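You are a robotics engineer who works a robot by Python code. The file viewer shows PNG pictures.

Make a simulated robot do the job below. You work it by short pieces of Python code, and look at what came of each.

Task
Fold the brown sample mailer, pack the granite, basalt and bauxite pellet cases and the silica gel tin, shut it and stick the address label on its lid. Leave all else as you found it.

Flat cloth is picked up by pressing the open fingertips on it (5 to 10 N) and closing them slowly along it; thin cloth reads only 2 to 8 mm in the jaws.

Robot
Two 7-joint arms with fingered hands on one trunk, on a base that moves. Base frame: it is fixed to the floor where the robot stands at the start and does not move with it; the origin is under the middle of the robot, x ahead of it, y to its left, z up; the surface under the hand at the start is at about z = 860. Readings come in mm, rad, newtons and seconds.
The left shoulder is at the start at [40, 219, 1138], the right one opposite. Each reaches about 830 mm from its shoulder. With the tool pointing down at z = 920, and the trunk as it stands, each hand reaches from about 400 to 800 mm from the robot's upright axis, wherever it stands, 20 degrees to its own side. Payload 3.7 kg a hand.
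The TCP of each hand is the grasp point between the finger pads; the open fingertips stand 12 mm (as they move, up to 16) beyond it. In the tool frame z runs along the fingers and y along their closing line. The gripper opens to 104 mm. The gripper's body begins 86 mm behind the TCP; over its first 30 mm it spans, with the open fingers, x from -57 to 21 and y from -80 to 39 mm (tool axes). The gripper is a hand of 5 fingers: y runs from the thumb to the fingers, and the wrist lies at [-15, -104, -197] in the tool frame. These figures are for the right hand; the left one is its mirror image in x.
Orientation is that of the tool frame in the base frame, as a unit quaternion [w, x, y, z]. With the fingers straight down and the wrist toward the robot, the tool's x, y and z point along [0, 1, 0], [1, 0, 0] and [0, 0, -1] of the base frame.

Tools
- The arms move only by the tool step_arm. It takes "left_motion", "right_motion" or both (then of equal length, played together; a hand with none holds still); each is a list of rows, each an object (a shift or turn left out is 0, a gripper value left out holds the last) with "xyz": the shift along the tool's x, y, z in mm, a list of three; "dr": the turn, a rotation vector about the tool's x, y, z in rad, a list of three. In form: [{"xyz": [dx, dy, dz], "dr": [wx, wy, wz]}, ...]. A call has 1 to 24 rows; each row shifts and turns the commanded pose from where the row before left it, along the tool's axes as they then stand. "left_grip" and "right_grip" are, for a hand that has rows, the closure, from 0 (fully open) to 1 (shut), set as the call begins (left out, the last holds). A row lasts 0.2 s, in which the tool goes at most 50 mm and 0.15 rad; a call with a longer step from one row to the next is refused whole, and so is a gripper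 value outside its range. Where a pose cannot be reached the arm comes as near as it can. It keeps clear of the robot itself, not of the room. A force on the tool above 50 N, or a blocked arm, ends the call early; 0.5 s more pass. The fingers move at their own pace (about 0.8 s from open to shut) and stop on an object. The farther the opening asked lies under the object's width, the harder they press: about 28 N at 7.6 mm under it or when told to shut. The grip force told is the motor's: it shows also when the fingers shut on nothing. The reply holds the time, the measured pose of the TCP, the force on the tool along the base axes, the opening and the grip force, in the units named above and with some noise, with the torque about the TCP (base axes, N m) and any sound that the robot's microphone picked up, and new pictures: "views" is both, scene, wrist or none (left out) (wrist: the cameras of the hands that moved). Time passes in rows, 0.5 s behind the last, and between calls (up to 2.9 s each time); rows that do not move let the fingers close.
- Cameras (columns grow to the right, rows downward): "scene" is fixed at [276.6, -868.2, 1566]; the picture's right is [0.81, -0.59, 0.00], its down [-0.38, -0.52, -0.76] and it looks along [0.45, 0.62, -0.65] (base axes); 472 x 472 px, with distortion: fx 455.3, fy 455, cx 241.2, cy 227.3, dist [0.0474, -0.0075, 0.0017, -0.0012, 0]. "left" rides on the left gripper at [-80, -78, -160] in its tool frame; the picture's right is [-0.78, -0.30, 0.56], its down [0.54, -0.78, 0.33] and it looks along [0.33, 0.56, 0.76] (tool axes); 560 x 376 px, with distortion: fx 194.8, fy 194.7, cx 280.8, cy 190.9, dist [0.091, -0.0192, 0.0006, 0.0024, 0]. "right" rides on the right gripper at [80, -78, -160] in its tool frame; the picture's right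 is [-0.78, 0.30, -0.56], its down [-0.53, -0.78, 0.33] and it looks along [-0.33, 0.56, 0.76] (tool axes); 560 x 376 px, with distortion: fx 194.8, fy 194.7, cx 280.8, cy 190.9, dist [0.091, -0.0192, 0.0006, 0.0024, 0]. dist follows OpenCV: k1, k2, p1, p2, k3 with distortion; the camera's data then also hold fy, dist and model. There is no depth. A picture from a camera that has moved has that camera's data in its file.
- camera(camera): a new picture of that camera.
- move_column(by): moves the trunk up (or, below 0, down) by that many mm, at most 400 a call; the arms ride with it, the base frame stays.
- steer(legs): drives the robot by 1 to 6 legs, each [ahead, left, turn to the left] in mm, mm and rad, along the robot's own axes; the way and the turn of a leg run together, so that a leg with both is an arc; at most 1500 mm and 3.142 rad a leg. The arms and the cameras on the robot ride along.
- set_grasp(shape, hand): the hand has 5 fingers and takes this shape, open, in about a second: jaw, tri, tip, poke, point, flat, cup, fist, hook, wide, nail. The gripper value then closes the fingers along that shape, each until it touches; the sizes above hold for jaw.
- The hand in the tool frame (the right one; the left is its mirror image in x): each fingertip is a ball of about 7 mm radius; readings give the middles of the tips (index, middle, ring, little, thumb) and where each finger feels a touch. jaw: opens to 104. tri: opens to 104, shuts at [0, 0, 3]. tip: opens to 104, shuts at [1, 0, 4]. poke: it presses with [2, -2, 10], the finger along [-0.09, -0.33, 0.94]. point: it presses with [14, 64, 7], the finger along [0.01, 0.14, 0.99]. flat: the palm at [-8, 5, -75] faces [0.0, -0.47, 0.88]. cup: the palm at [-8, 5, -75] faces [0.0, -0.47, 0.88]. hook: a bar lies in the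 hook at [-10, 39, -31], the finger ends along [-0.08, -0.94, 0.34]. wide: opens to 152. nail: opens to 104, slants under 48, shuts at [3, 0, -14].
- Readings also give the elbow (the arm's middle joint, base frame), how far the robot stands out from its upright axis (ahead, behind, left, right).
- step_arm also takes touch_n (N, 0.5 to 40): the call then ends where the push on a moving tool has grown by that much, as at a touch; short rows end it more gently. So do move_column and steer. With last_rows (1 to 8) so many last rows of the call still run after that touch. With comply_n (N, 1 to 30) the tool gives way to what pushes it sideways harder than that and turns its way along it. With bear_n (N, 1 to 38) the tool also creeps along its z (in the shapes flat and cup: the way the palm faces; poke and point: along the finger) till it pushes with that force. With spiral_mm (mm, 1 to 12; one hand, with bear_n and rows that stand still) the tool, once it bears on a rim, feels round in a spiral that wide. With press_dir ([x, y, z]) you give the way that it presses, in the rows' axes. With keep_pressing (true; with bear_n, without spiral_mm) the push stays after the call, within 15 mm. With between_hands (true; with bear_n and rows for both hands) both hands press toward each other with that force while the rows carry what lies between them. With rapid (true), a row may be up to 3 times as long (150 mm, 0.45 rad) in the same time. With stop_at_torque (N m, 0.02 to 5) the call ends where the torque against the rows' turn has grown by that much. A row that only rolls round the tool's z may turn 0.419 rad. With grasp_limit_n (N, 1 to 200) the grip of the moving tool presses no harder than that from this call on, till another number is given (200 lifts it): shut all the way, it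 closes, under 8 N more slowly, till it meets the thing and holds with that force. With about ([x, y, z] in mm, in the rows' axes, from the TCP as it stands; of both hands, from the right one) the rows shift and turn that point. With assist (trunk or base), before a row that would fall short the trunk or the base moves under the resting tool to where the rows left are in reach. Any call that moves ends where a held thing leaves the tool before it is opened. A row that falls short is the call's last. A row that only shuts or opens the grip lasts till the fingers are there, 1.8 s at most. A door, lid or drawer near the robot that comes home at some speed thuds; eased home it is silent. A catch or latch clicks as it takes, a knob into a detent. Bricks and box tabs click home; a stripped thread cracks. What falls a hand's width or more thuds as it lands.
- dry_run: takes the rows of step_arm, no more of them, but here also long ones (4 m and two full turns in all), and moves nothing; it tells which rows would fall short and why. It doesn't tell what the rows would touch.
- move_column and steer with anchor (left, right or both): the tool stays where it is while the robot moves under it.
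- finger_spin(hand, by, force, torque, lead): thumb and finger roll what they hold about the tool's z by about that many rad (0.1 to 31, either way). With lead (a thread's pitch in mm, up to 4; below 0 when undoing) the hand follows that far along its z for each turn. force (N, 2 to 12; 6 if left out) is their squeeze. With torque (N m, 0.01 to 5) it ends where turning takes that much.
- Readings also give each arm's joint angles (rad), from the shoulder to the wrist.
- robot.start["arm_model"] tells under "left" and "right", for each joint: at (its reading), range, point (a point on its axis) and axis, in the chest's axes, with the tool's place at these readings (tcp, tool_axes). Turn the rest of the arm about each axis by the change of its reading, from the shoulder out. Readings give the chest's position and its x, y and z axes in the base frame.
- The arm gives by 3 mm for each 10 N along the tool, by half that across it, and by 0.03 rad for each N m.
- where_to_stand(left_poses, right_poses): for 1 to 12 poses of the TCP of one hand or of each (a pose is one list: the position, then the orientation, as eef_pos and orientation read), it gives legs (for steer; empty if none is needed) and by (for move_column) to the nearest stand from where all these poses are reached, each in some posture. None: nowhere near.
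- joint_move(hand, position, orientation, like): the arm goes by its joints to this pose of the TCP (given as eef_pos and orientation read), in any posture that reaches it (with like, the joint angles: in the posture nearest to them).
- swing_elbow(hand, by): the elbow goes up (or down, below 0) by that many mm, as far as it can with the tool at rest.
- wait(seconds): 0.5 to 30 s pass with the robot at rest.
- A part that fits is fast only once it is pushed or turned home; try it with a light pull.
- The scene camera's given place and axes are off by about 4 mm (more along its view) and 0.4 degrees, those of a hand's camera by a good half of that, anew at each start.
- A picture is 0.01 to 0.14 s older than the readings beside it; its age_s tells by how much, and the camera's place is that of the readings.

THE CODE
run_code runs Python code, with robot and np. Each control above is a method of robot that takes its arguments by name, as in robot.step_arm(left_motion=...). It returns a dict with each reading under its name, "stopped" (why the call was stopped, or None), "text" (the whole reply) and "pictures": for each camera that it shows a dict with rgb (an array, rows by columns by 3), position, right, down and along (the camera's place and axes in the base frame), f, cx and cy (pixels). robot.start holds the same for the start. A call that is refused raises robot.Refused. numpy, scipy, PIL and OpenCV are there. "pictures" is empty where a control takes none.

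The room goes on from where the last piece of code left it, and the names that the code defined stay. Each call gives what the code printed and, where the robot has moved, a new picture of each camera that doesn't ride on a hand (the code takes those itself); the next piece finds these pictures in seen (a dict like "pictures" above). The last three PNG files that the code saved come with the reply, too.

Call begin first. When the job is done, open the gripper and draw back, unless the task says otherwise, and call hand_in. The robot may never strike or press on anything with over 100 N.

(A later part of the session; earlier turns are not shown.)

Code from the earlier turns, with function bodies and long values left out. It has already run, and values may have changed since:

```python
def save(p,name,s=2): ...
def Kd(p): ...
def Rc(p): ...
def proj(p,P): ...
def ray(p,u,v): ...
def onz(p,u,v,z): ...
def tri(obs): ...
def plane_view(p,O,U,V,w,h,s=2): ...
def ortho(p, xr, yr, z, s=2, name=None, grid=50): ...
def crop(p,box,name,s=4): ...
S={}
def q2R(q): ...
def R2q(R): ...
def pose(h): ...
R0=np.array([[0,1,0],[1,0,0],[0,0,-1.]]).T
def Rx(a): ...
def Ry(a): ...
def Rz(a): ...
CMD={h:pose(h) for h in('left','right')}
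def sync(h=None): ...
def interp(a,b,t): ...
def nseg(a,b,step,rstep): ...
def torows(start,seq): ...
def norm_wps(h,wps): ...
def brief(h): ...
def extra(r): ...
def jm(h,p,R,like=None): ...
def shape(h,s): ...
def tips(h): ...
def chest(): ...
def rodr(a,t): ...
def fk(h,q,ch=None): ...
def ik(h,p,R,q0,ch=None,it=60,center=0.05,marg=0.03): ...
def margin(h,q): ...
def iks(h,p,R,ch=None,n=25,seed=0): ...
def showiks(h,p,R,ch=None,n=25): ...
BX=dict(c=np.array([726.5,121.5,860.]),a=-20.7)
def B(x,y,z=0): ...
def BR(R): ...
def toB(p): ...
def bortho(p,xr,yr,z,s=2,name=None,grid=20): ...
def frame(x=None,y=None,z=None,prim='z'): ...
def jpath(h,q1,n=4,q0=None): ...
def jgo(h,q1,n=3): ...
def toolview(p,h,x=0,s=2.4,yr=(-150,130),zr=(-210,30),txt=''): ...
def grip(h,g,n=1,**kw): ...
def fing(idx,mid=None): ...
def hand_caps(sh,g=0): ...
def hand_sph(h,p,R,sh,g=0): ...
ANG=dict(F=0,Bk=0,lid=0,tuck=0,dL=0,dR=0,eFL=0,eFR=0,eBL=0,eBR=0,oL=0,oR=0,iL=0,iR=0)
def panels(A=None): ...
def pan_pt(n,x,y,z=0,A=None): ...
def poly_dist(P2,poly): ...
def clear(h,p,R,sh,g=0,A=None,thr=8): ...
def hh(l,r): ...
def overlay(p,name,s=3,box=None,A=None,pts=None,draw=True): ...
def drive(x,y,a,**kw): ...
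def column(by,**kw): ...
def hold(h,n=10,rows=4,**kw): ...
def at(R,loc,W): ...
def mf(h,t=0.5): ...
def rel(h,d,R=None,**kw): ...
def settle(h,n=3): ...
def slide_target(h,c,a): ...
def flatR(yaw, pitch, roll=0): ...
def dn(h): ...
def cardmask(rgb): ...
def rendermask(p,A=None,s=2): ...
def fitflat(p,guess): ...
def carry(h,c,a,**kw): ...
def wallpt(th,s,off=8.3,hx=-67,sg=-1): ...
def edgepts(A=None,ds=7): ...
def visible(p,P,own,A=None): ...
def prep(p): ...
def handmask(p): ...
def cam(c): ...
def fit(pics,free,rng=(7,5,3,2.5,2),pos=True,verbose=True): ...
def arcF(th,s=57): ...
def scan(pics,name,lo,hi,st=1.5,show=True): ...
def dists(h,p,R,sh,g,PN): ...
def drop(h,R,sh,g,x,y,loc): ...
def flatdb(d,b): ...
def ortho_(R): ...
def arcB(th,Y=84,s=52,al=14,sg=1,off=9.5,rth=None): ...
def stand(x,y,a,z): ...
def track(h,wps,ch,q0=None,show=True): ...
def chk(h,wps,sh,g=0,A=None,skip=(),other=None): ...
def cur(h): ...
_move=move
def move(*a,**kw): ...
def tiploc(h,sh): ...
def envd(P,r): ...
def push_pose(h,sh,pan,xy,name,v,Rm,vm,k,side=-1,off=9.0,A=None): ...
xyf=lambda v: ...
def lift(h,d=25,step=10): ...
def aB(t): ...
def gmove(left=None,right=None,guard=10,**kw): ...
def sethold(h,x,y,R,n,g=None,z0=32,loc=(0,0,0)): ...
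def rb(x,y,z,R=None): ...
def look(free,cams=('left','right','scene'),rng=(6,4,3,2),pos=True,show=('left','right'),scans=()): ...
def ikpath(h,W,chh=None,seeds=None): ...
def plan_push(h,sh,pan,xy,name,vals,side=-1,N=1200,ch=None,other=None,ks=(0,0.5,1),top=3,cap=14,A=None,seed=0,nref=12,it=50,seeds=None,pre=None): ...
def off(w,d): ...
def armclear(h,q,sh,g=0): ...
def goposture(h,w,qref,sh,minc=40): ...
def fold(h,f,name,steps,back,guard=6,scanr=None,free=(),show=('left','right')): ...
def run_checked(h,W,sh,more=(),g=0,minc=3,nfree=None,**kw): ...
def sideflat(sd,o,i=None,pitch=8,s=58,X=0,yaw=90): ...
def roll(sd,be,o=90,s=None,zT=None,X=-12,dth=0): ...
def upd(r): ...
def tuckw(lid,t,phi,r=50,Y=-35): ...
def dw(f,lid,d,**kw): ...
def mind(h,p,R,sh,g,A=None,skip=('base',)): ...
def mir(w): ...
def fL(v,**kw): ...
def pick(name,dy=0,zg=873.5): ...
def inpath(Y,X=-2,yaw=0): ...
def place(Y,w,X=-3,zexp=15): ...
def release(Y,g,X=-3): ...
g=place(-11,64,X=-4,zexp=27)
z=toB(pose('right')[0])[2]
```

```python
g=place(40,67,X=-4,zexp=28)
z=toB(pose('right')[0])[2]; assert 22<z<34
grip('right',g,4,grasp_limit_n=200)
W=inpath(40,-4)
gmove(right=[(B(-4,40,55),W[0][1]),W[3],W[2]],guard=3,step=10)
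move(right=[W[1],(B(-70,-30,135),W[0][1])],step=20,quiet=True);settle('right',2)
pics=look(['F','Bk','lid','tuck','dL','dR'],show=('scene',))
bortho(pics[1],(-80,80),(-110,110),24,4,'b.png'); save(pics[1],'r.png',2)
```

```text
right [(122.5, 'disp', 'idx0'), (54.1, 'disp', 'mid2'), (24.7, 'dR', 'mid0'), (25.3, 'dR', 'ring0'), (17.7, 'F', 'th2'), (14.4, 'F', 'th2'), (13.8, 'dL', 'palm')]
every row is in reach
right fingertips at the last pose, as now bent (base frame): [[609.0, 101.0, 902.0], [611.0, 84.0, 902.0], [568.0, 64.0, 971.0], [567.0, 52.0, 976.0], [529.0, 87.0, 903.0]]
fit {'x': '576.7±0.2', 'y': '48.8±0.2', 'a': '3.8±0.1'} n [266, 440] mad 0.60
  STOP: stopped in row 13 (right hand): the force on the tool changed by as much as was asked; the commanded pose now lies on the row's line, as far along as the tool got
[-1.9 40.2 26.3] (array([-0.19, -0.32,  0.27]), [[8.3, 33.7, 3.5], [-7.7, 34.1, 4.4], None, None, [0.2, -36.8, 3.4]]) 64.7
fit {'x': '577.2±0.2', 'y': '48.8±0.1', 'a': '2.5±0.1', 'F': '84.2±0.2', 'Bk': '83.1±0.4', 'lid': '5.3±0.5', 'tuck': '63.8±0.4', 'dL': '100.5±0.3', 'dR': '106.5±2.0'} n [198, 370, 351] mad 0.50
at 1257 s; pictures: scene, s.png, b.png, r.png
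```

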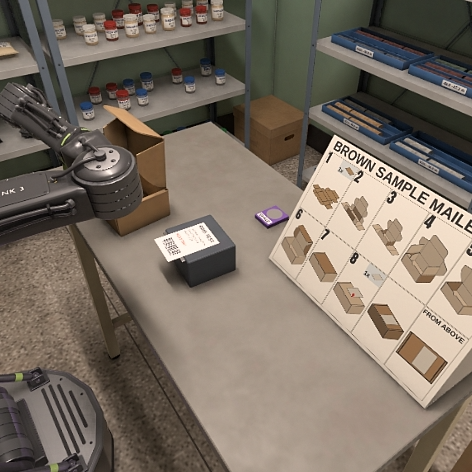

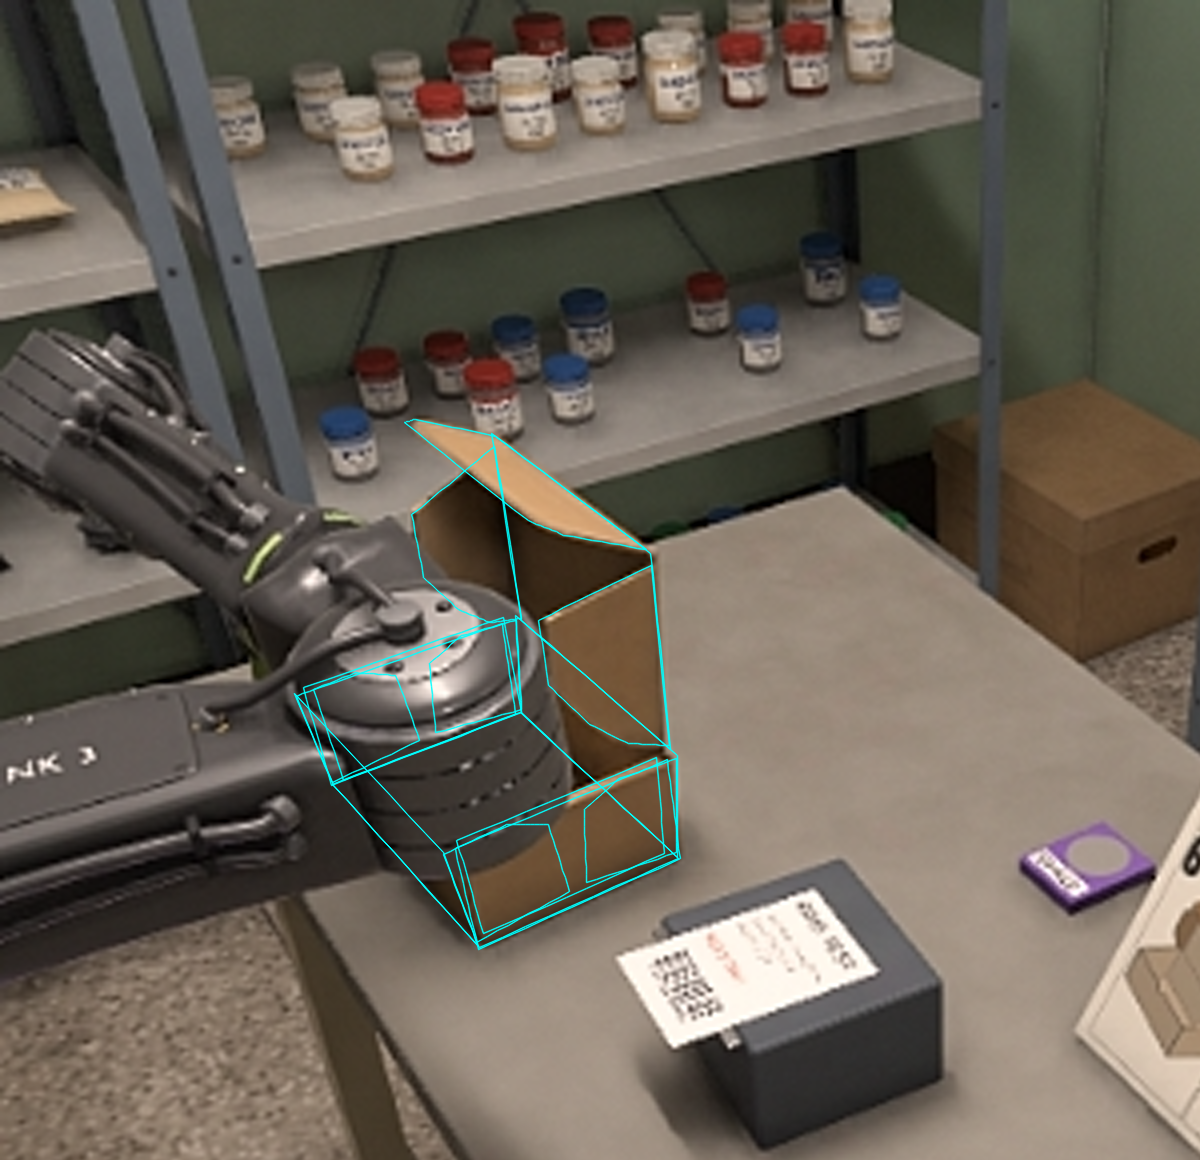

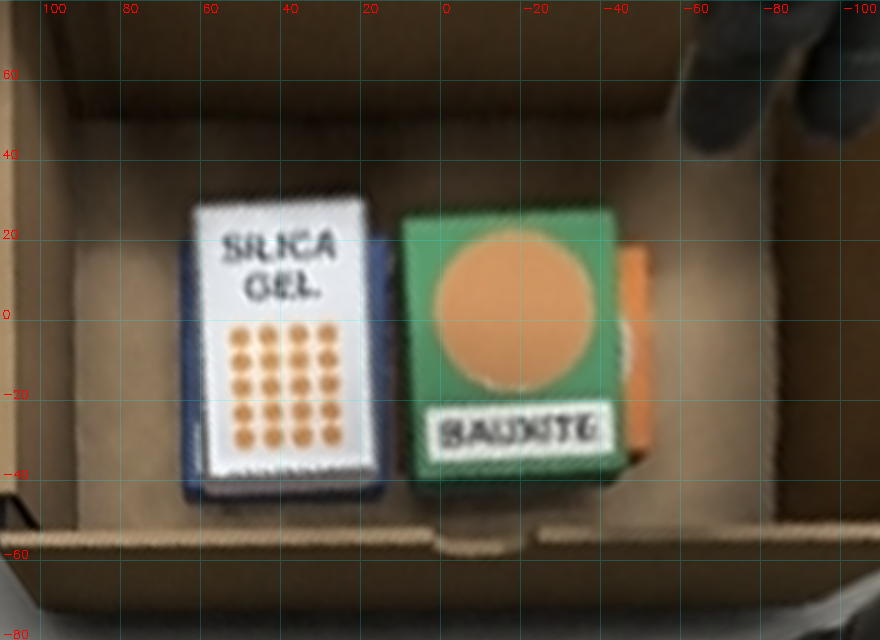

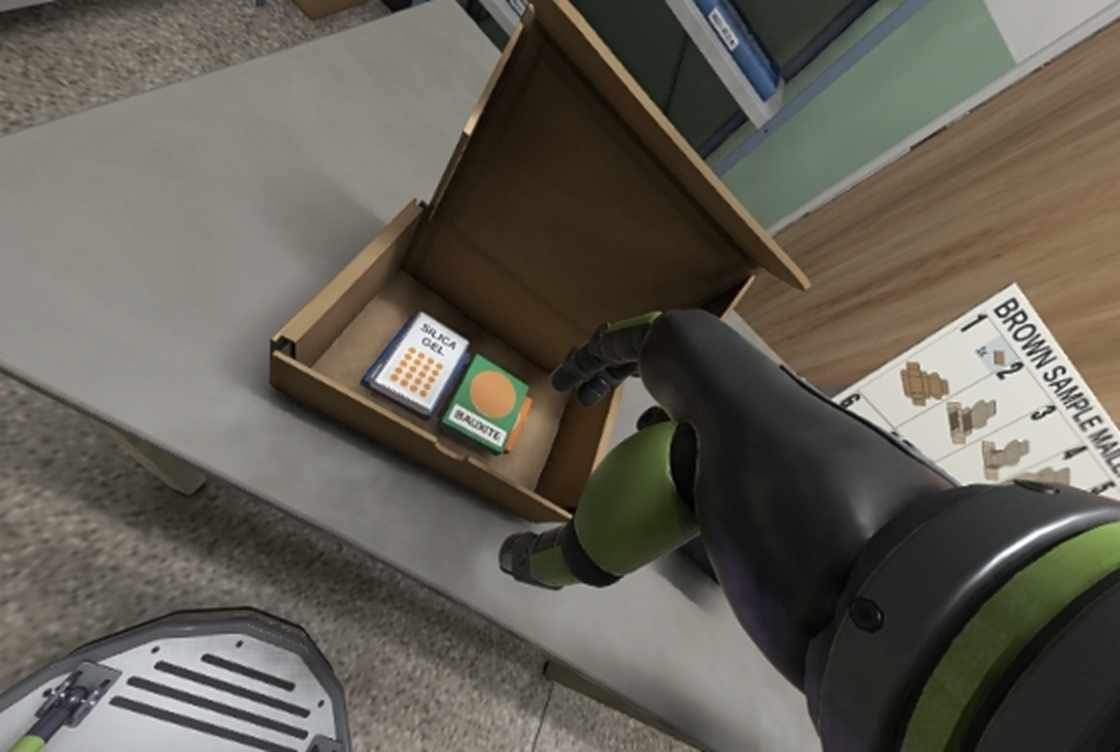

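```python
move(right=[(B(-70,-120,170),BR(R0))],step=25,quiet=True)
shape('right','jaw')
ANG.update(Bk=85.5,lid=2,tuck=66,dL=100,dR=104,F=84.5)
BX['c'][:2]=[577,49];BX['a']=3.2
def corner(L,t,rt=38,rf=25,Y=5,g=None,pitch=None):
    A={'lid':L,'tuck':t}
    F=toB(pan_pt('lid',271-rf,Y,-8.8,A));T=toB(pan_pt('tuck',271+rt,Y,-9,A))
    y=F-T;d=np.linalg.norm(y);y/=d
    if pitch is not None:y=np.array([np.cos(np.radians(pitch)),0,np.sin(np.radians(pitch))])
    if g is None:g=(118-d)/103
    d=118-103*g;x=np.array([0,1.,0]);R=np.array([x,y,np.cross(x,y)]).T
    p=F-y*d/2-R[:,2]*3.5
    return (B(*p),BR(R)),float(g),np.degrees(np.arctan2(y[2],y[0]))
seqL=[dict(L=-3,t=66,g=0.1,pitch=-5),dict(L=15,t=66,g=0.1,pitch=-5),dict(L=30,t=66,g=0.1,pitch=-8),dict(L=42,t=66,g=0.1,pitch=-14),dict(L=44,t=66,g=0.25,pitch=-14),dict(L=46,t=66,g=0.4,pitch=-12),dict(L=48,t=66),dict(L=50,t=78),dict(L=52,t=90),dict(L=55,t=101),dict(L=62,t=101),dict(L=68,t=101),dict(L=73,t=100)]
Rl=BR(Rz(-90)@Ry(-35)@R0)
gl=0.5
wl=at(Rl,(3,33,3.5),B(-15,104,84))
print('left',clear('left',*wl,'jaw',gl,thr=12))
for s in seqL:
    w,g,pt=corner(**s);A={'lid':s['L'],'tuck':s['t']}
    print(s,'g%.2f p%.0f'%(g,pt),'tip',toB(pan_pt('tuck',338,0,0,A))[[0,2]].round(),clear('right',*w,'jaw',round(g,2),A),hh((*wl,'jaw',gl),(*w,'jaw',round(g,2)))[0],{k:v for k,v in clear('left',*wl,'jaw',gl,A,thr=12).items() if k in('lid','dL','tuck')})
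print('front top',toB(pan_pt('F',-141,0,0)).round())
m,qs=ikpath('right',[corner(**s)[0] for s in seqL],seeds=[np.array(S['right_joint angles'])]);print(m,qs[0],qs[-1])
m,qs=ikpath('left',[wl],seeds=[np.array(S['left_joint angles'])]);print(m,qs[0])
```

```text
['stops so far: 1, the hardest at 52 N'] [[5.9, 58.2, 3.5], [-10.8, 59.7, 4.4], [-27.4, 50.8, 2.2], [-43.2, 47.0, -14.7], [-0.3, -60.0, 1.9]]
left {'eFL': ('idx2', 6.3), 'oL': ('mid2', 0.3), 'iL': ('mid2', 3.2)}
{'L': -3, 't': 66, 'g': 0.1, 'pitch': -5} g0.10 p-5 tip [ 33. 239.] {'lid': ('idx1', -8.9), 'tuck': ('idx1', -9.0)} 113 {}
{'L': 15, 't': 66, 'g': 0.1, 'pitch': -5} g0.10 p-5 tip [-16. 218.] {'lid': ('idx1', -3.3), 'tuck': ('idx1', -2.8)} 116 {}
{'L': 30, 't': 66, 'g': 0.1, 'pitch': -8} g0.10 p-8 tip [-50. 190.] {'lid': ('mid2', 0.5), 'tuck': ('idx1', 4.1)} 106 {}
{'L': 42, 't': 66, 'g': 0.1, 'pitch': -14} g0.10 p-14 tip [-71. 162.] {'lid': ('mid2', 0.4)} 100 {}
{'L': 44, 't': 66, 'g': 0.25, 'pitch': -14} g0.25 p-14 tip [-74. 157.] {'lid': ('mid2', 0.3)} 99 {}
{'L': 46, 't': 66, 'g': 0.4, 'pitch': -12} g0.40 p-12 tip [-77. 152.] {'lid': ('mid2', 0.3)} 97 {}
{'L': 48, 't': 66} g0.53 p-7 tip [-80. 147.] {'lid': ('mid2', 0.4), 'tuck': ('th2', 1.6)} 96 {}
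{'L': 50, 't': 78} g0.56 p2 tip [-76. 129.] {'lid': ('mid2', 0.1), 'tuck': ('th2', 1.4)} 95 {}
{'L': 52, 't': 90} g0.58 p12 tip [-68. 113.] {'lid': ('mid2', 0.4), 'tuck': ('th2', 1.5)} 94 {'dL': ('mid2', 11.8)}
{'L': 55, 't': 101} g0.61 p21 tip [-59.  99.] {'lid': ('mid2', 0.5), 'tuck': ('th2', 1.5)} 92 {'dL': ('mid2', 11.2)}
{'L': 62, 't': 101} g0.61 p28 tip [-61.  82.] {'lid': ('mid2', 0.5), 'tuck': ('th2', 1.5)} 88 {'lid': ('ring1', 10.7), 'dL': ('mid1', 9.5)}
{'L': 68, 't': 101} g0.61 p34 tip [-61.  68.] {'lid': ('mid2', 0.5), 'tuck': ('th2', 1.5)} 86 {'lid': ('ring1', 8.4), 'dL': ('mid1', 8.0)}
{'L': 73, 't': 100} g0.61 p39 tip [-62.  57.] {'F': ('th2', 6.9), 'lid': ('mid2', 0.4), 'tuck': ('th2', 1.4)} 84 {'lid': ('mid1', 6.0), 'dL': ('mid1', 6.8)}
front top [-74.   0.  75.]
0.06572790316950927 [ 1.73  0.12 -1.46  1.44  1.18 -1.54  1.25] [ 1.2   0.14 -1.65  2.14 -0.14 -1.94  1.58]
0.324998138625356 [ 0.95  1.05 -1.09  1.53  2.54 -1.09 -1.5 ]
at 1259 s; pictures: scene
```

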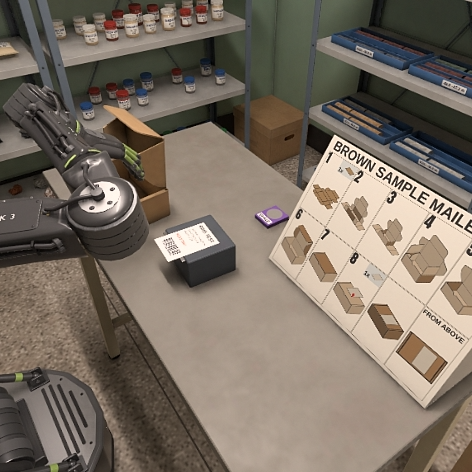

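```python
seqL[0].update(pitch=-15,rf=18);seqL[1].update(pitch=-12,rf=20);seqL[2].update(pitch=-12)
WL=[corner(**s)[0] for s in seqL]+[corner(85,90,g=0.45,pitch=42)[0],corner(96,85,g=0.45,pitch=42)[0]]
c,Rc_=chest()
for dx in (-60,-30,0):
  for dy in (60,120,180):
    for dz in (0,60):
      ch=(c+[dx,dy,dz],Rc_)
      print(dx,dy,dz,round(ikpath('right',WL,ch,seeds=[np.array(S['right_joint angles'])])[0],2),round(ikpath('left',[wl],ch,seeds=[np.array(S['left_joint angles'])])[0],2))
```

```text
-60 60 0 0.33 0.6
-60 60 60 0.41 0.55
-60 120 0 0.27 0.73
-60 120 60 0.35 0.68
-60 180 0 0.19 0.86
-60 180 60 0.28 0.82
-30 60 0 0.23 0.54
-30 60 60 0.32 0.49
-30 120 0 0.17 0.69
-30 120 60 0.26 0.65
-30 180 0 0.09 0.86
-30 180 60 0.18 0.81
0 60 0 0.12 0.47
0 60 60 0.22 0.43
0 120 0 0.09 0.66
0 120 60 0.17 0.61
0 180 0 -1 0.84
0 180 60 0.09 0.81
at 1259 s; pictures: none, as the robot has not moved
```

```python
move(right=[(CMD['right'][0]+[0,-30,40],None)],step=25,quiet=True)
drive(40,55,0); column(55)
print(brief('right'),brief('left'))
Wl=[off(wl,[-40,130,110]),off(wl,[0,20,45])]
c=chk('left',Wl,'jaw',gl,other=cur('right'));r=move(left=Wl+[wl],dry=True);assert c>10 and 'every row' in r['text']
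move(left=Wl,step=30,lg=gl,quiet=True);settle('left',2)
pics=look(['F','Bk','lid','tuck','dL','dR'],show=('left','right'))
print(toB(tips('left')).round(1))
```

```text
['stops so far: 1, the hardest at 52 N'] None [33.7, 58.3, -0.001] [35.5, 56.8, 1157.9]
['stops so far: 1, the hardest at 52 N'] [36.2, 55.1, 1210.8]
R p=[ 451.9  -44.1 1122.4] err=[0. 0. 0.] rerr=0.0 F=[1.1, -0.5, -0.2] gap=97.0 gf=0.0 L p=[ 335.1  525.8 1144.7] err=[0. 0. 0.] rerr=0.0 F=[-0.2, 0.4, 0.5] gap=40.6 gf=0.0
left [(150.3, 'table', 'th2'), (37.1, 'dL', 'ring2')]
every row is in reach
left fingertips at the last pose, as now bent (base frame): [[546.0, 154.0, 943.0], [563.0, 155.0, 943.0], [579.0, 159.0, 947.0], [594.0, 165.0, 958.0], [549.0, 202.0, 911.0]]
fit {'x': '578.0±0.1', 'y': '49.6±0.1', 'a': '3.1±0.1', 'F': '85.0±0.2', 'Bk': '85.8±0.3', 'lid': '-0.5±0.6', 'tuck': '68.2±0.4', 'dL': '99.1±0.6', 'dR': '103.3±0.6'} n [273, 555, 595] mad 0.48
[[-26.1 123.  128.7]
 [ -8.4 122.8 129. ]
 [  7.1 126.3 132.6]
 [ 22.4 130.7 142. ]
 [-20.1 179.2  91.1]]
at 1273 s; pictures: scene, l.png, r.png
```

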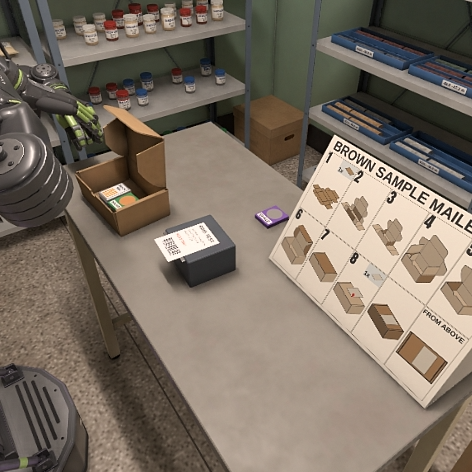

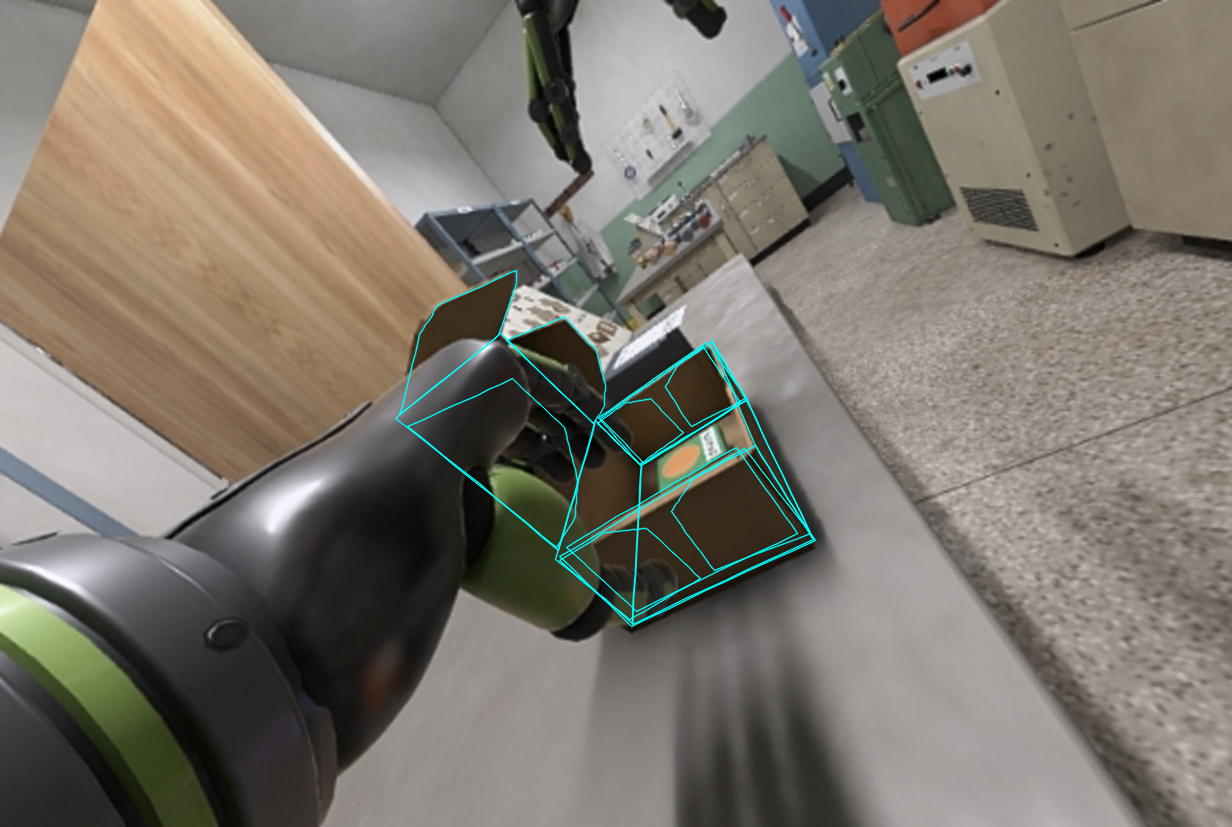

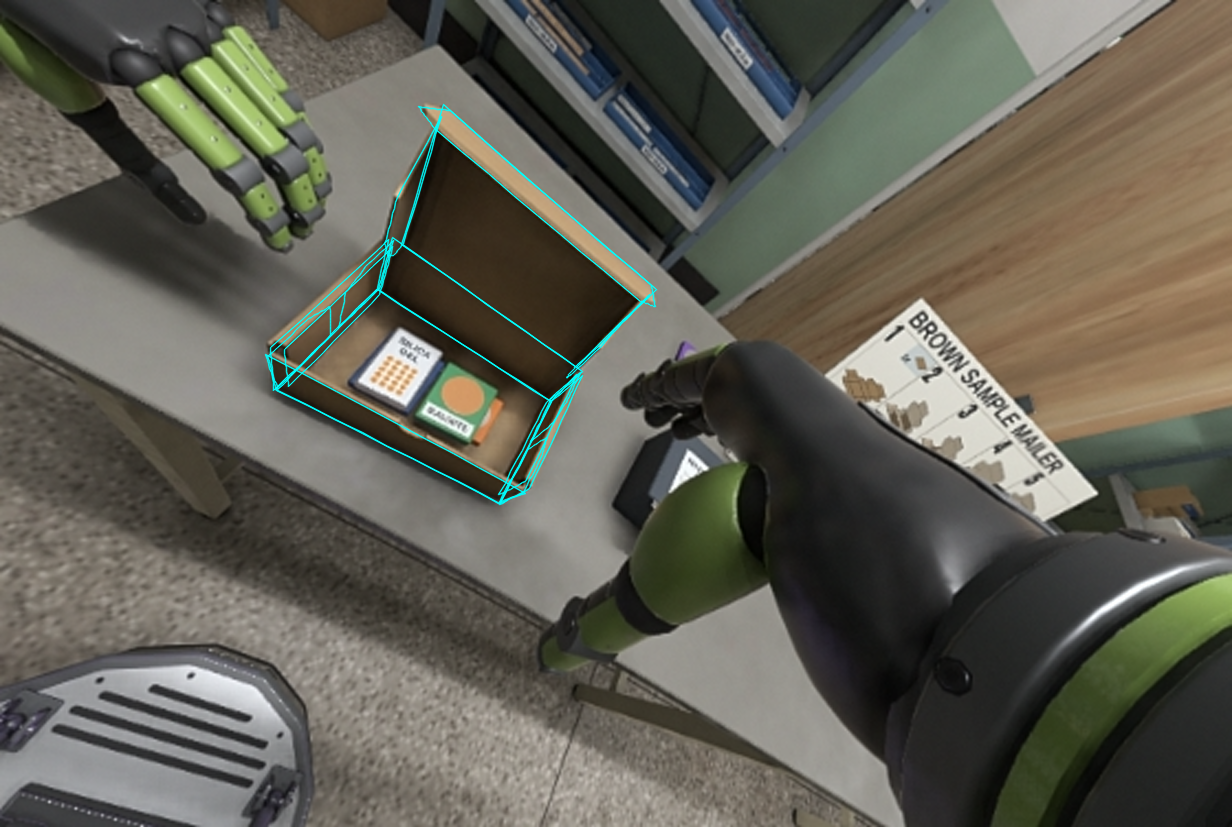

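```python
ANG.update(F=85,Bk=85.7,lid=0,tuck=68,dL=99,dR=103)
Rl=BR(Rz(-90)@Ry(-35)@R0); wl=at(Rl,(3,33,3.5),B(-18,104,84))
gmove(left=[off(wl,[0,0,14])],guard=3,step=8)
r=_move(left=[off(wl,[0,0,-8])],step=1.5,touch_n=2.5,quiet=True)
print(toB(tips('left')).round(1),mf('left'))
```

```text
STOP: stopped in row 15 (left hand): the force on the tool changed by as much as was asked; the commanded pose now lies on the row's line, as far along as the tool got
[[-28.8 100.4  81.8]
 [-11.1 100.2  82.2]
 [  4.4 103.6  85.9]
 [ 19.7 107.9  95.5]
 [-22.6 156.9  44.7]] (array([-0.08, -1.19,  1.66]), [[-6.2, 30.0, 8.8], [15.3, 33.0, 11.5], None, None, None])
at 1282 s; pictures: scene
```

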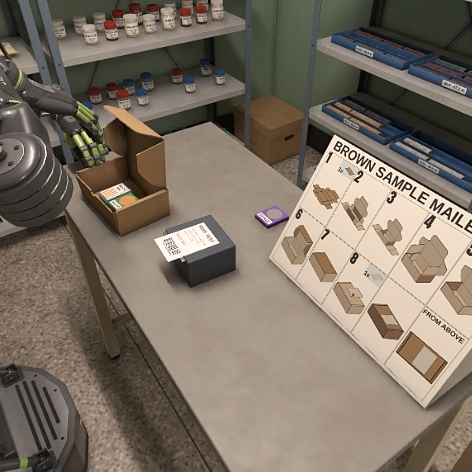

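```python
rel('left',[0,0,5],step=3,quiet=True); rel('left',[0,3.2,0],step=3,quiet=True)
r=_move(left=[off(CMD['left'],[0,0,-18])],step=1.5,touch_n=12,quiet=True)
print(toB(tips('left')).round(1),mf('left'))
pr=cam('right'); crop(pr,(90,70,220,190),'r.png',7)
```

```text
STOP: stopped in row 12 (left hand): the force on the tool changed by as much as was asked; the commanded pose now lies on the row's line, as far along as the tool got
[[-26.7 106.9  80.2]
 [ -9.8 105.4  80.4]
 [  6.5 108.3  85.9]
 [ 21.7 112.8  95.5]
 [-20.2 160.9  43.7]] (array([ 0.85, -0.57,  4.84]), [[-5.9, 29.9, 9.7], [11.7, 30.8, 9.7], None, None, None])
at 1290 s; pictures: scene, r.png
```

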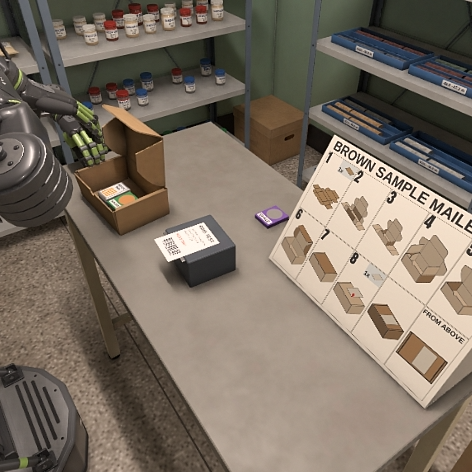

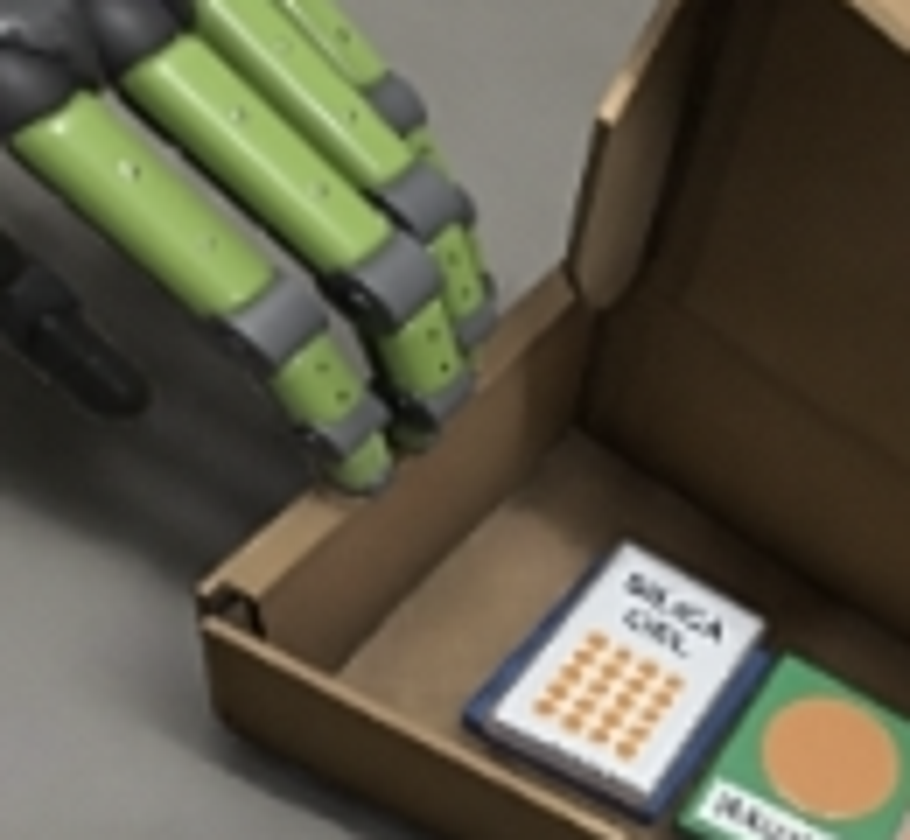

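```python
b0=dict(c=BX['c'].copy(),a=BX['a'])
pics=[cam(c) for c in('left','right','scene')]
overlay(pics[2],'s.png',7,(60,90,190,250)); overlay(pics[1],'r.png',5,(100,30,320,250))
```

```text
at 1293 s; pictures: s.png, r.png
```

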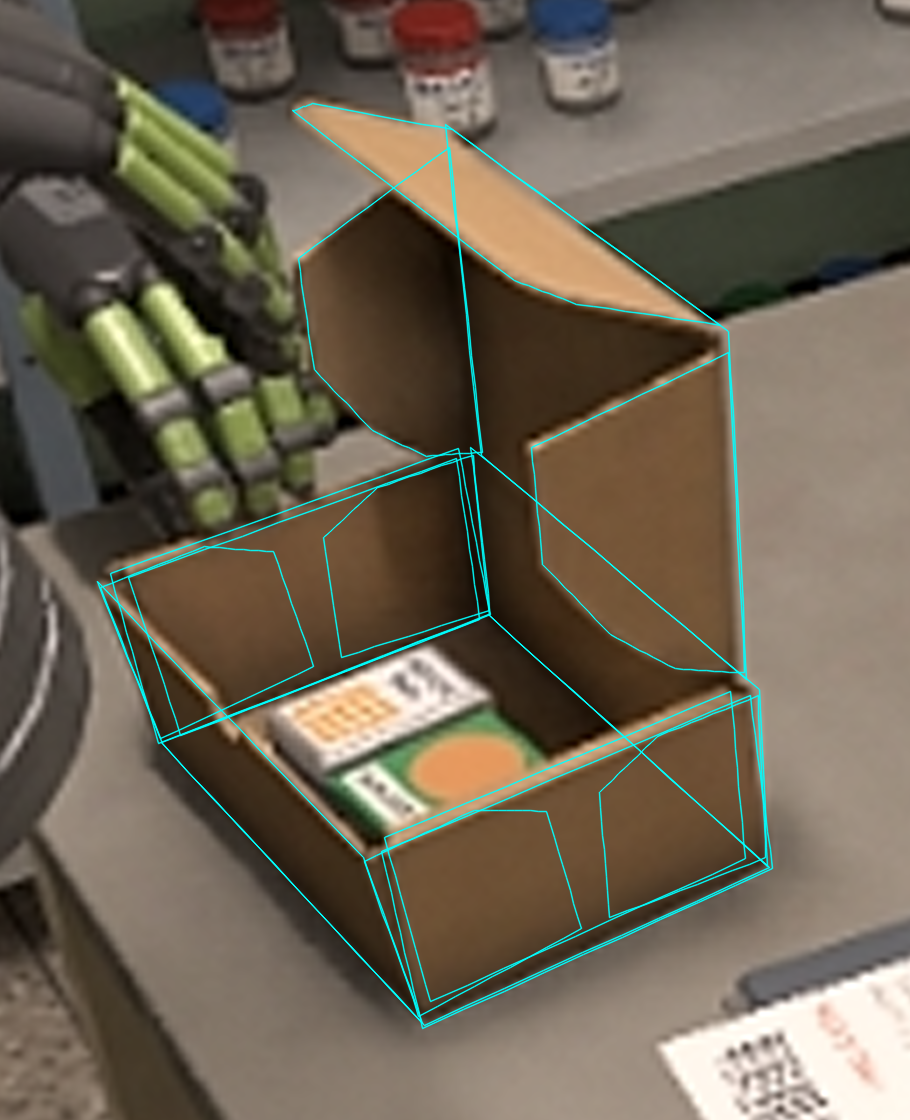

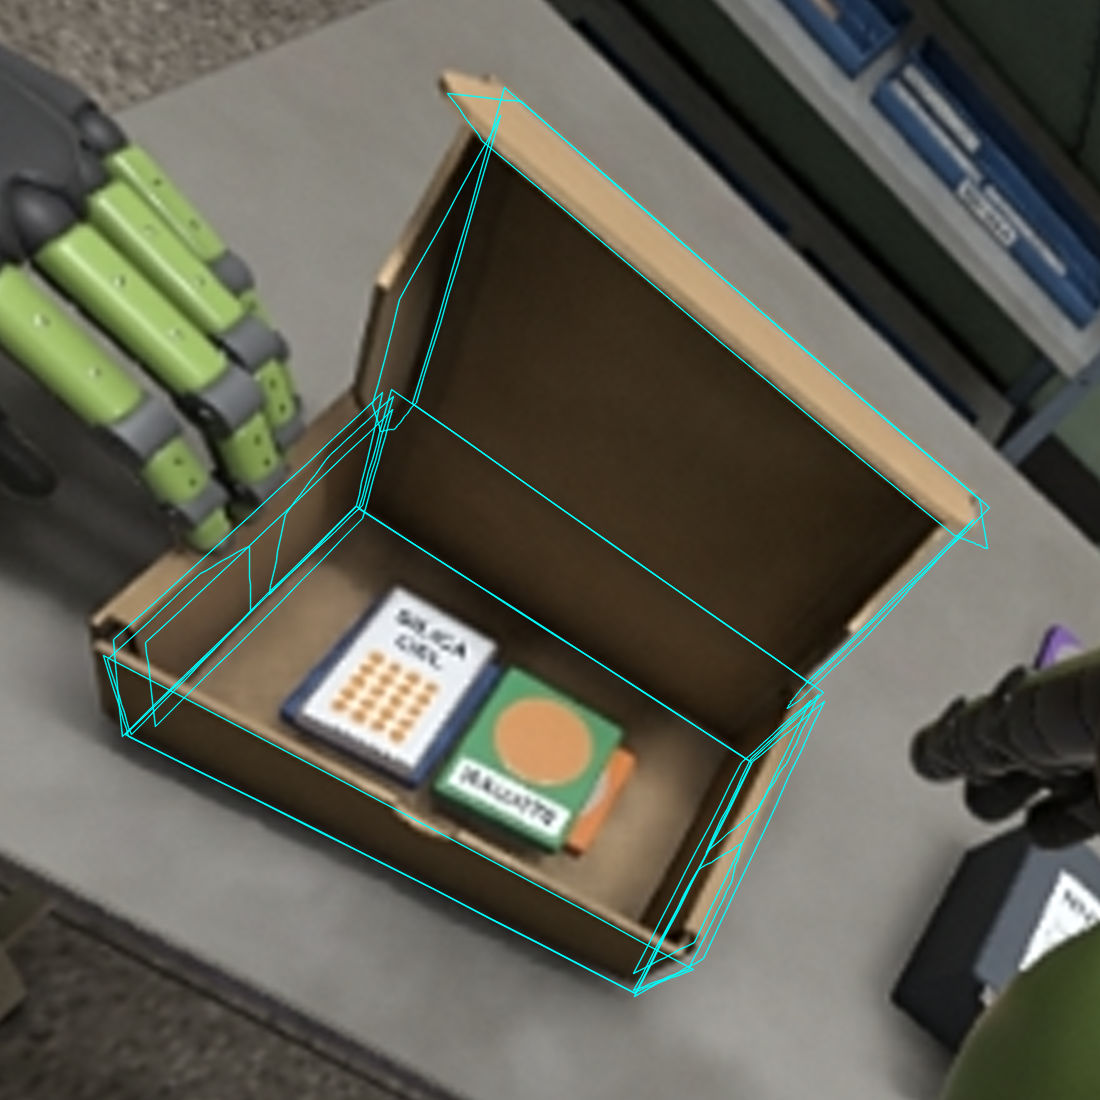

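```python
rel('left',[0,-1,-4],step=1.5,quiet=True); print(toB(tips('left')).round(1),mf('left'))
pics=look(['lid','tuck'],show=())
w0=corner(-7,66,g=0.1,pitch=-15,rf=18)[0]
W=[(B(-20,-40,320),BR(Ry(8)@R0)),off(w0,[5,0,85]),w0]
c=chk('right',W,'jaw',0.1,other=cur('left'));r=move(right=W+[corner(**s)[0] for s in seqL],dry=True)
```

```text
[[-27.9 105.1  79.9]
 [ -9.7 103.7  80.8]
 [  5.3 107.1  84.2]
 [ 20.4 111.7  93.9]
 [-21.3 159.6  41.8]] (array([-0.66,  1.58,  9.43]), [[-6.4, 30.7, 8.6], [11.8, 30.7, 9.1], None, None, None])
fit {'x': '578.4±0.1', 'y': '54.2±0.1', 'a': '3.4±0.1', 'lid': '-0.2±0.1', 'tuck': '68.1±0.3'} n [238, 537, 578] mad 0.48
right [(54.5, 'tuck', 'mid2'), (56.5, 'tuck', 'th2'), (1.5, 'tuck', 'th1')]
every row is in reach
right fingertips at the last pose, as now bent (base frame): [[580.0, 66.0, 1005.0], [582.0, 49.0, 1004.0], [582.0, 33.0, 1007.0], [568.0, 16.0, 1021.0], [489.0, 55.0, 931.0]]
at 1300 s; pictures: scene
```

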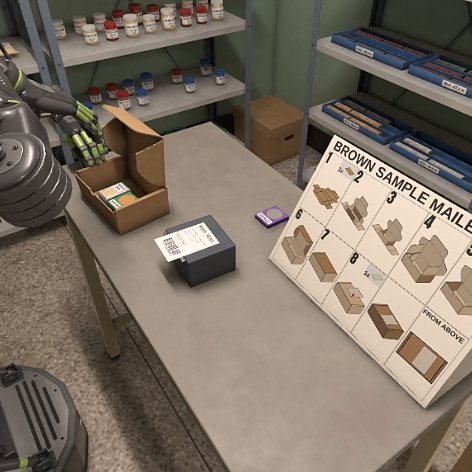

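```python
w0=corner(-5,68,g=0.0,pitch=-12,rf=16)[0]
W=[(B(-20,-40,320),BR(Ry(8)@R0)),off(w0,[2,0,85]),w0]
c=chk('right',W,'jaw',0.0,other=cur('left'));assert c>2
move(right=W[:2],step=25,rg=0,quiet=True);settle('right',2)
gmove(right=[w0],guard=3)
for s in [dict(L=5,t=68,pitch=-12,rf=18),dict(L=18,t=68,pitch=-12,rf=22),dict(L=30,t=68,pitch=-12),dict(L=41,t=68,pitch=-14)]:
    gmove(right=[corner(g=0,**s)[0]],guard=5,step=6);print(s,mf('right'),np.array(S['left_mean force'])@Rz(BX['a']))
ANG['lid']=42
pics=look(['lid','tuck','Bk'],show=('left','right','scene'),scans=[('lid',30,55)])
```

```text
right [(52.0, 'tuck', 'mid2'), (59.0, 'tuck', 'mid2'), (2.4, 'tuck', 'idx1')]
{'L': 5, 't': 68, 'pitch': -12, 'rf': 18} (array([0.36, 0.09, 0.16]), [[5.6, 51.2, -0.3], None, None, None, None]) [ 0.39 -0.42 10.67]
{'L': 18, 't': 68, 'pitch': -12, 'rf': 22} (array([ 1.05, -0.13, -0.34]), [[6.4, 46.4, 6.5], None, None, None, None]) [-0.21 -0.31 10.28]
{'L': 30, 't': 68, 'pitch': -12} (array([ 1.72, -0.67,  1.31]), [[5.5, 45.1, 9.0], None, None, None, None]) [-0.57 -0.23 10.29]
{'L': 41, 't': 68, 'pitch': -14} (array([ 1.32, -0.08,  1.37]), [[6.0, 47.6, 9.5], None, None, None, None]) [-0.59  0.28 10.44]
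scan lid [(42.0, 37.0)]
fit {'x': '577.8±0.2', 'y': '53.6±0.2', 'a': '2.4±0.1', 'lid': '33.1±0.4', 'tuck': '69.2±0.4', 'Bk': '91.0±0.2'} n [250, 193, 400] mad 0.69
at 1318 s; pictures: scene, l.png, r.png, s.png
```

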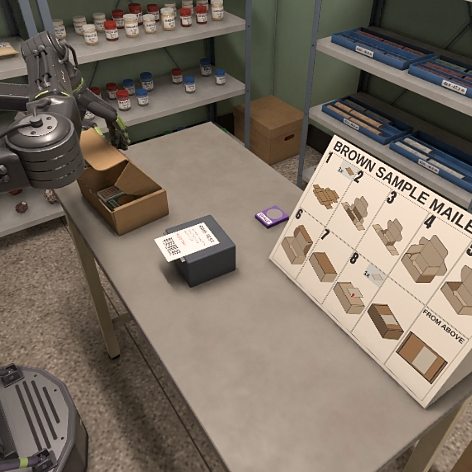

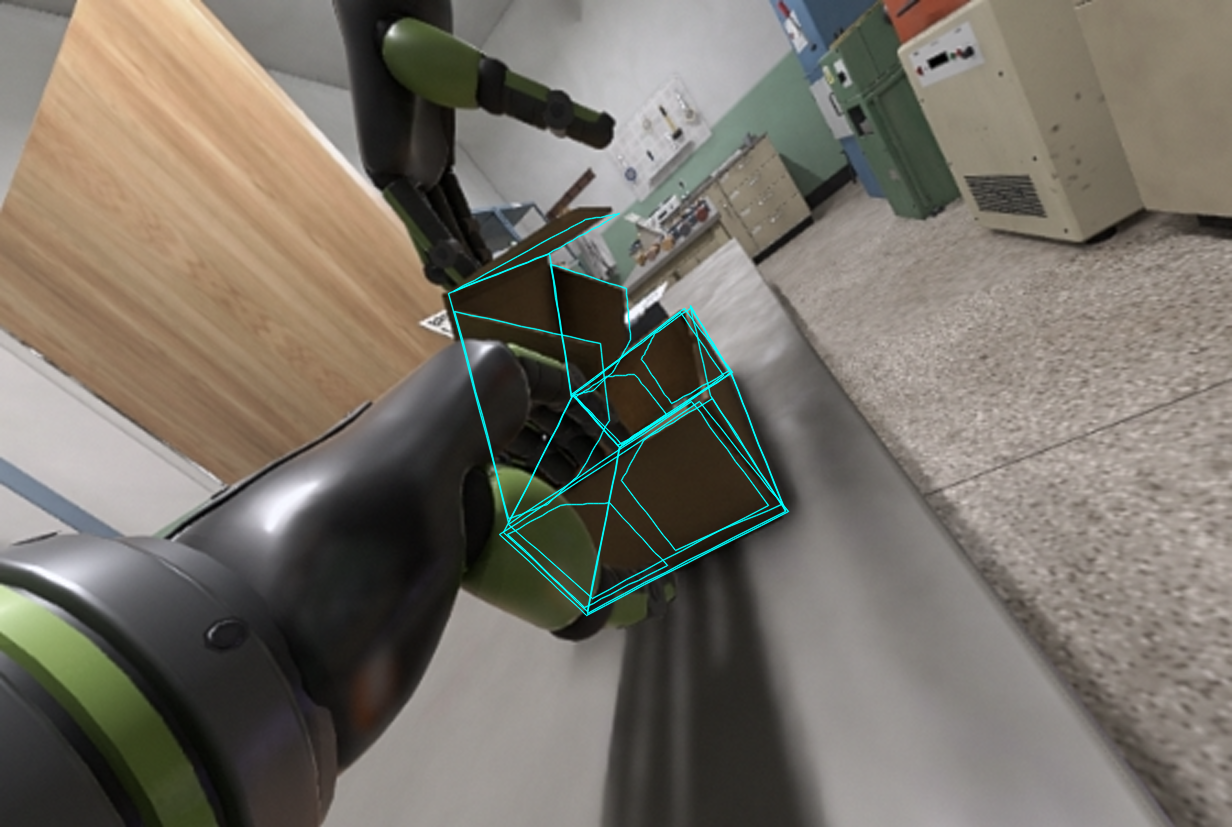

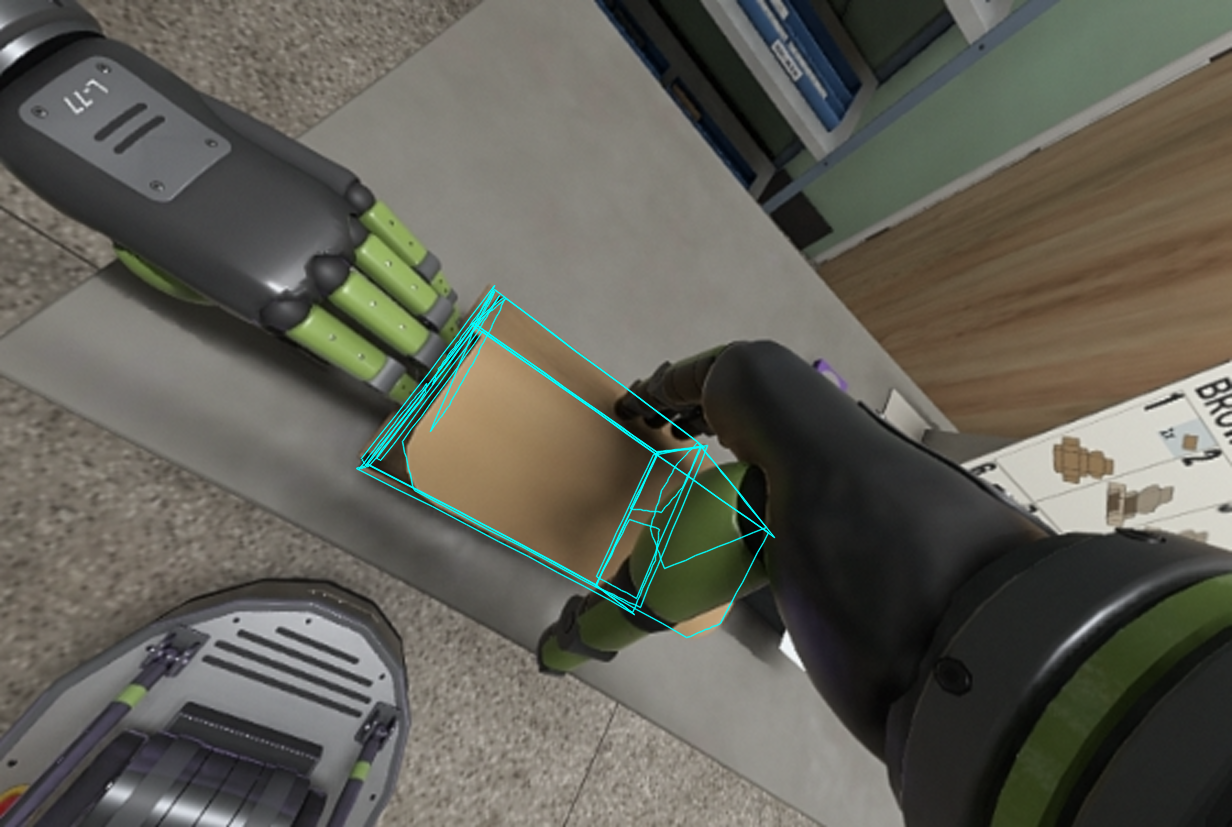

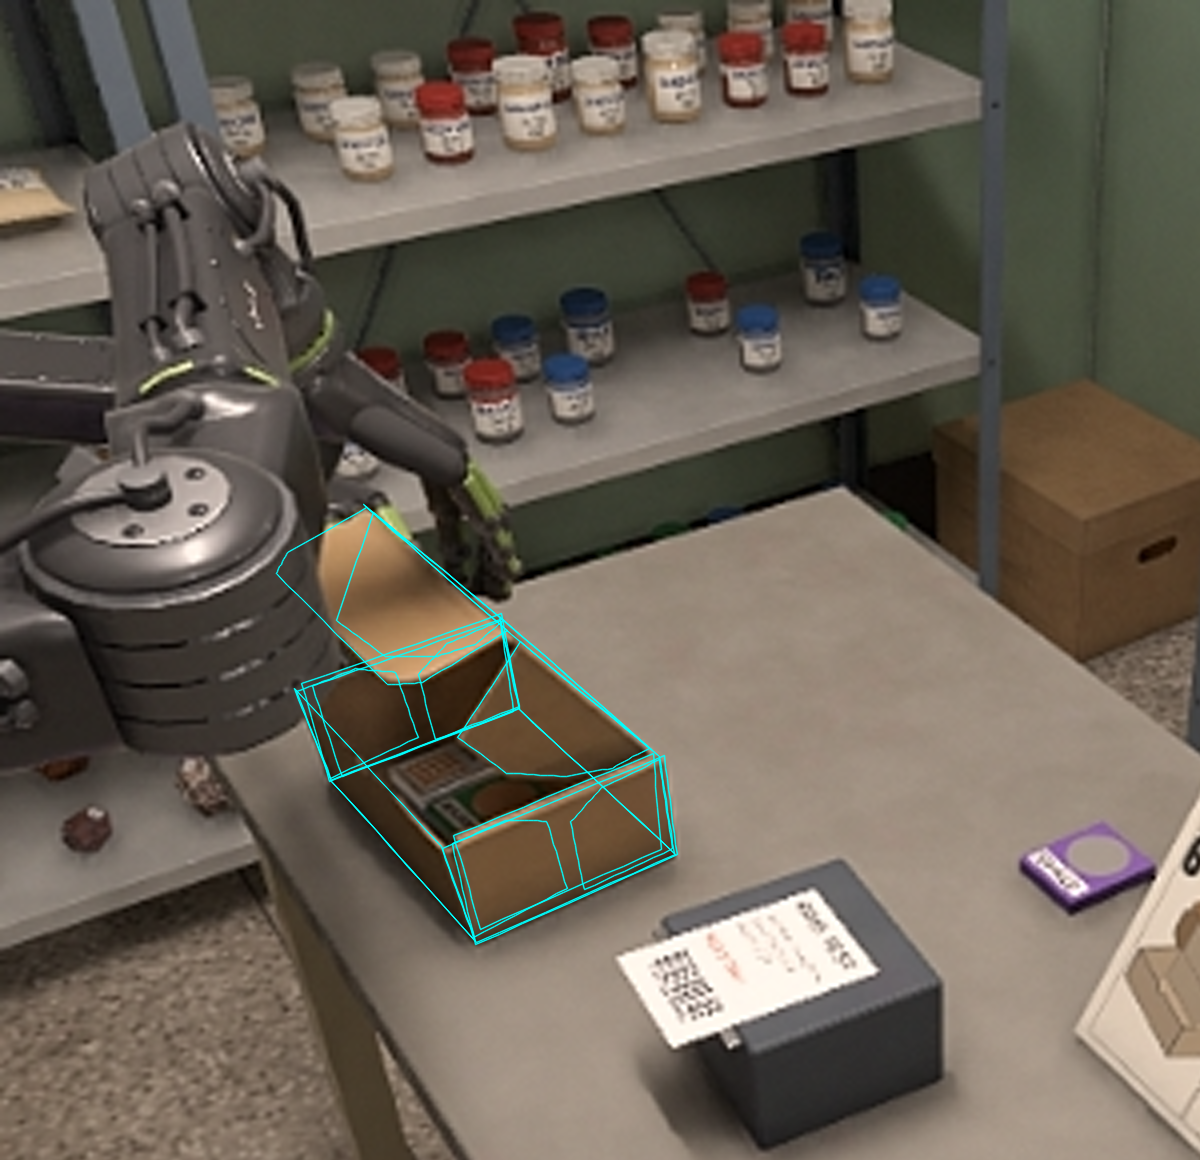

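```python
BX['c'][:2]=[578.1,53.8];BX['a']=2.9;ANG['Bk']=87
for s in [dict(L=41,t=68,g=0.15,pitch=-14),dict(L=42,t=68,g=0.3,pitch=-13),dict(L=44,t=68,g=0.42,pitch=-11),dict(L=46,t=66),dict(L=48,t=78),dict(L=50,t=90),dict(L=53,t=100)]:
    w,g,pt=corner(**s)
    gmove(right=[w],guard=8,step=4,rg=g);print(s,round(g,2),mf('right'),np.array(S['left_mean force'])@Rz(BX['a']))
ANG['lid']=53;ANG['tuck']=98
pics=look(['lid','tuck','Bk','F'],show=('left','right','scene'),scans=[('lid',45,62),('tuck',85,112)])
print('tip',toB(pan_pt('tuck',338,0,0)).round(1),'front top',toB(pan_pt('F',-141,0,0)).round(1))
```

```text
{'L': 41, 't': 68, 'g': 0.15, 'pitch': -14} 0.15 (array([1.49, 0.07, 1.46]), [[5.7, 46.2, 9.1], None, None, None, None]) [-0.67 -0.1   9.9 ]
{'L': 42, 't': 68, 'g': 0.3, 'pitch': -13} 0.3 (array([ 1.56, -0.2 ,  0.16]), [[6.2, 43.5, 8.6], [-10.6, 42.8, 8.0], None, None, None]) [-1.97  0.16 10.63]
  STOP: stopped in row 2 (right hand): the held thing left the tool; the commanded pose is now the measured one
Traceback (most recent call last):
  File "code155", line 4, in <module>
    gmove(right=[w],guard=8,step=4,rg=g);print(s,round(g,2),mf('right'),np.array(S['left_mean force'])@Rz(BX['a']))
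    ~~~~~^^^^^^^^^^^^^^^^^^^^^^^^^^^^^^^
  File "code55", line 7, in gmove
    if r['stopped'] or 'out of reach' in r['text']: raise RuntimeError('guard: '+' | '.join(extra(r))+str([brief(h) for h,w in(('left',left),('right',right)) if w]))
                                                    ^^^^^^^^^^^^^^^^^^^^^^^^^^^^^^^^^^^^^^^^^^^^^^^^^^^^^^^^^^^^^^^^^^^^^^^^^^^^^^^^^^^^^^^^^^^^^^^^^^^^^^^^^^^^^^^^^
RuntimeError: guard: left_touch: [-, [12.5, 28.2, 9.9], -, -, -] | right_touch: [[6.2, 37.0, 9.6], [-10.8, 37.6, 8.6], -, -, [-0.1, -30.2, 10.0]] | right joints allow a turn about the tool's z of: [1.571, -2.094] | stops so far: 1, the hardest at 52 N | stopped in row 2 (right hand): the held thing left the tool; the commanded pose is now the measured one['R p=[ 548.8   55.1 1037.9] err=[0. 0. 0.] rerr=0.0 F=[0.5, -0.5, 0.5] gap=60.3 gf=4.9']
at 1322 s; pictures: scene
```

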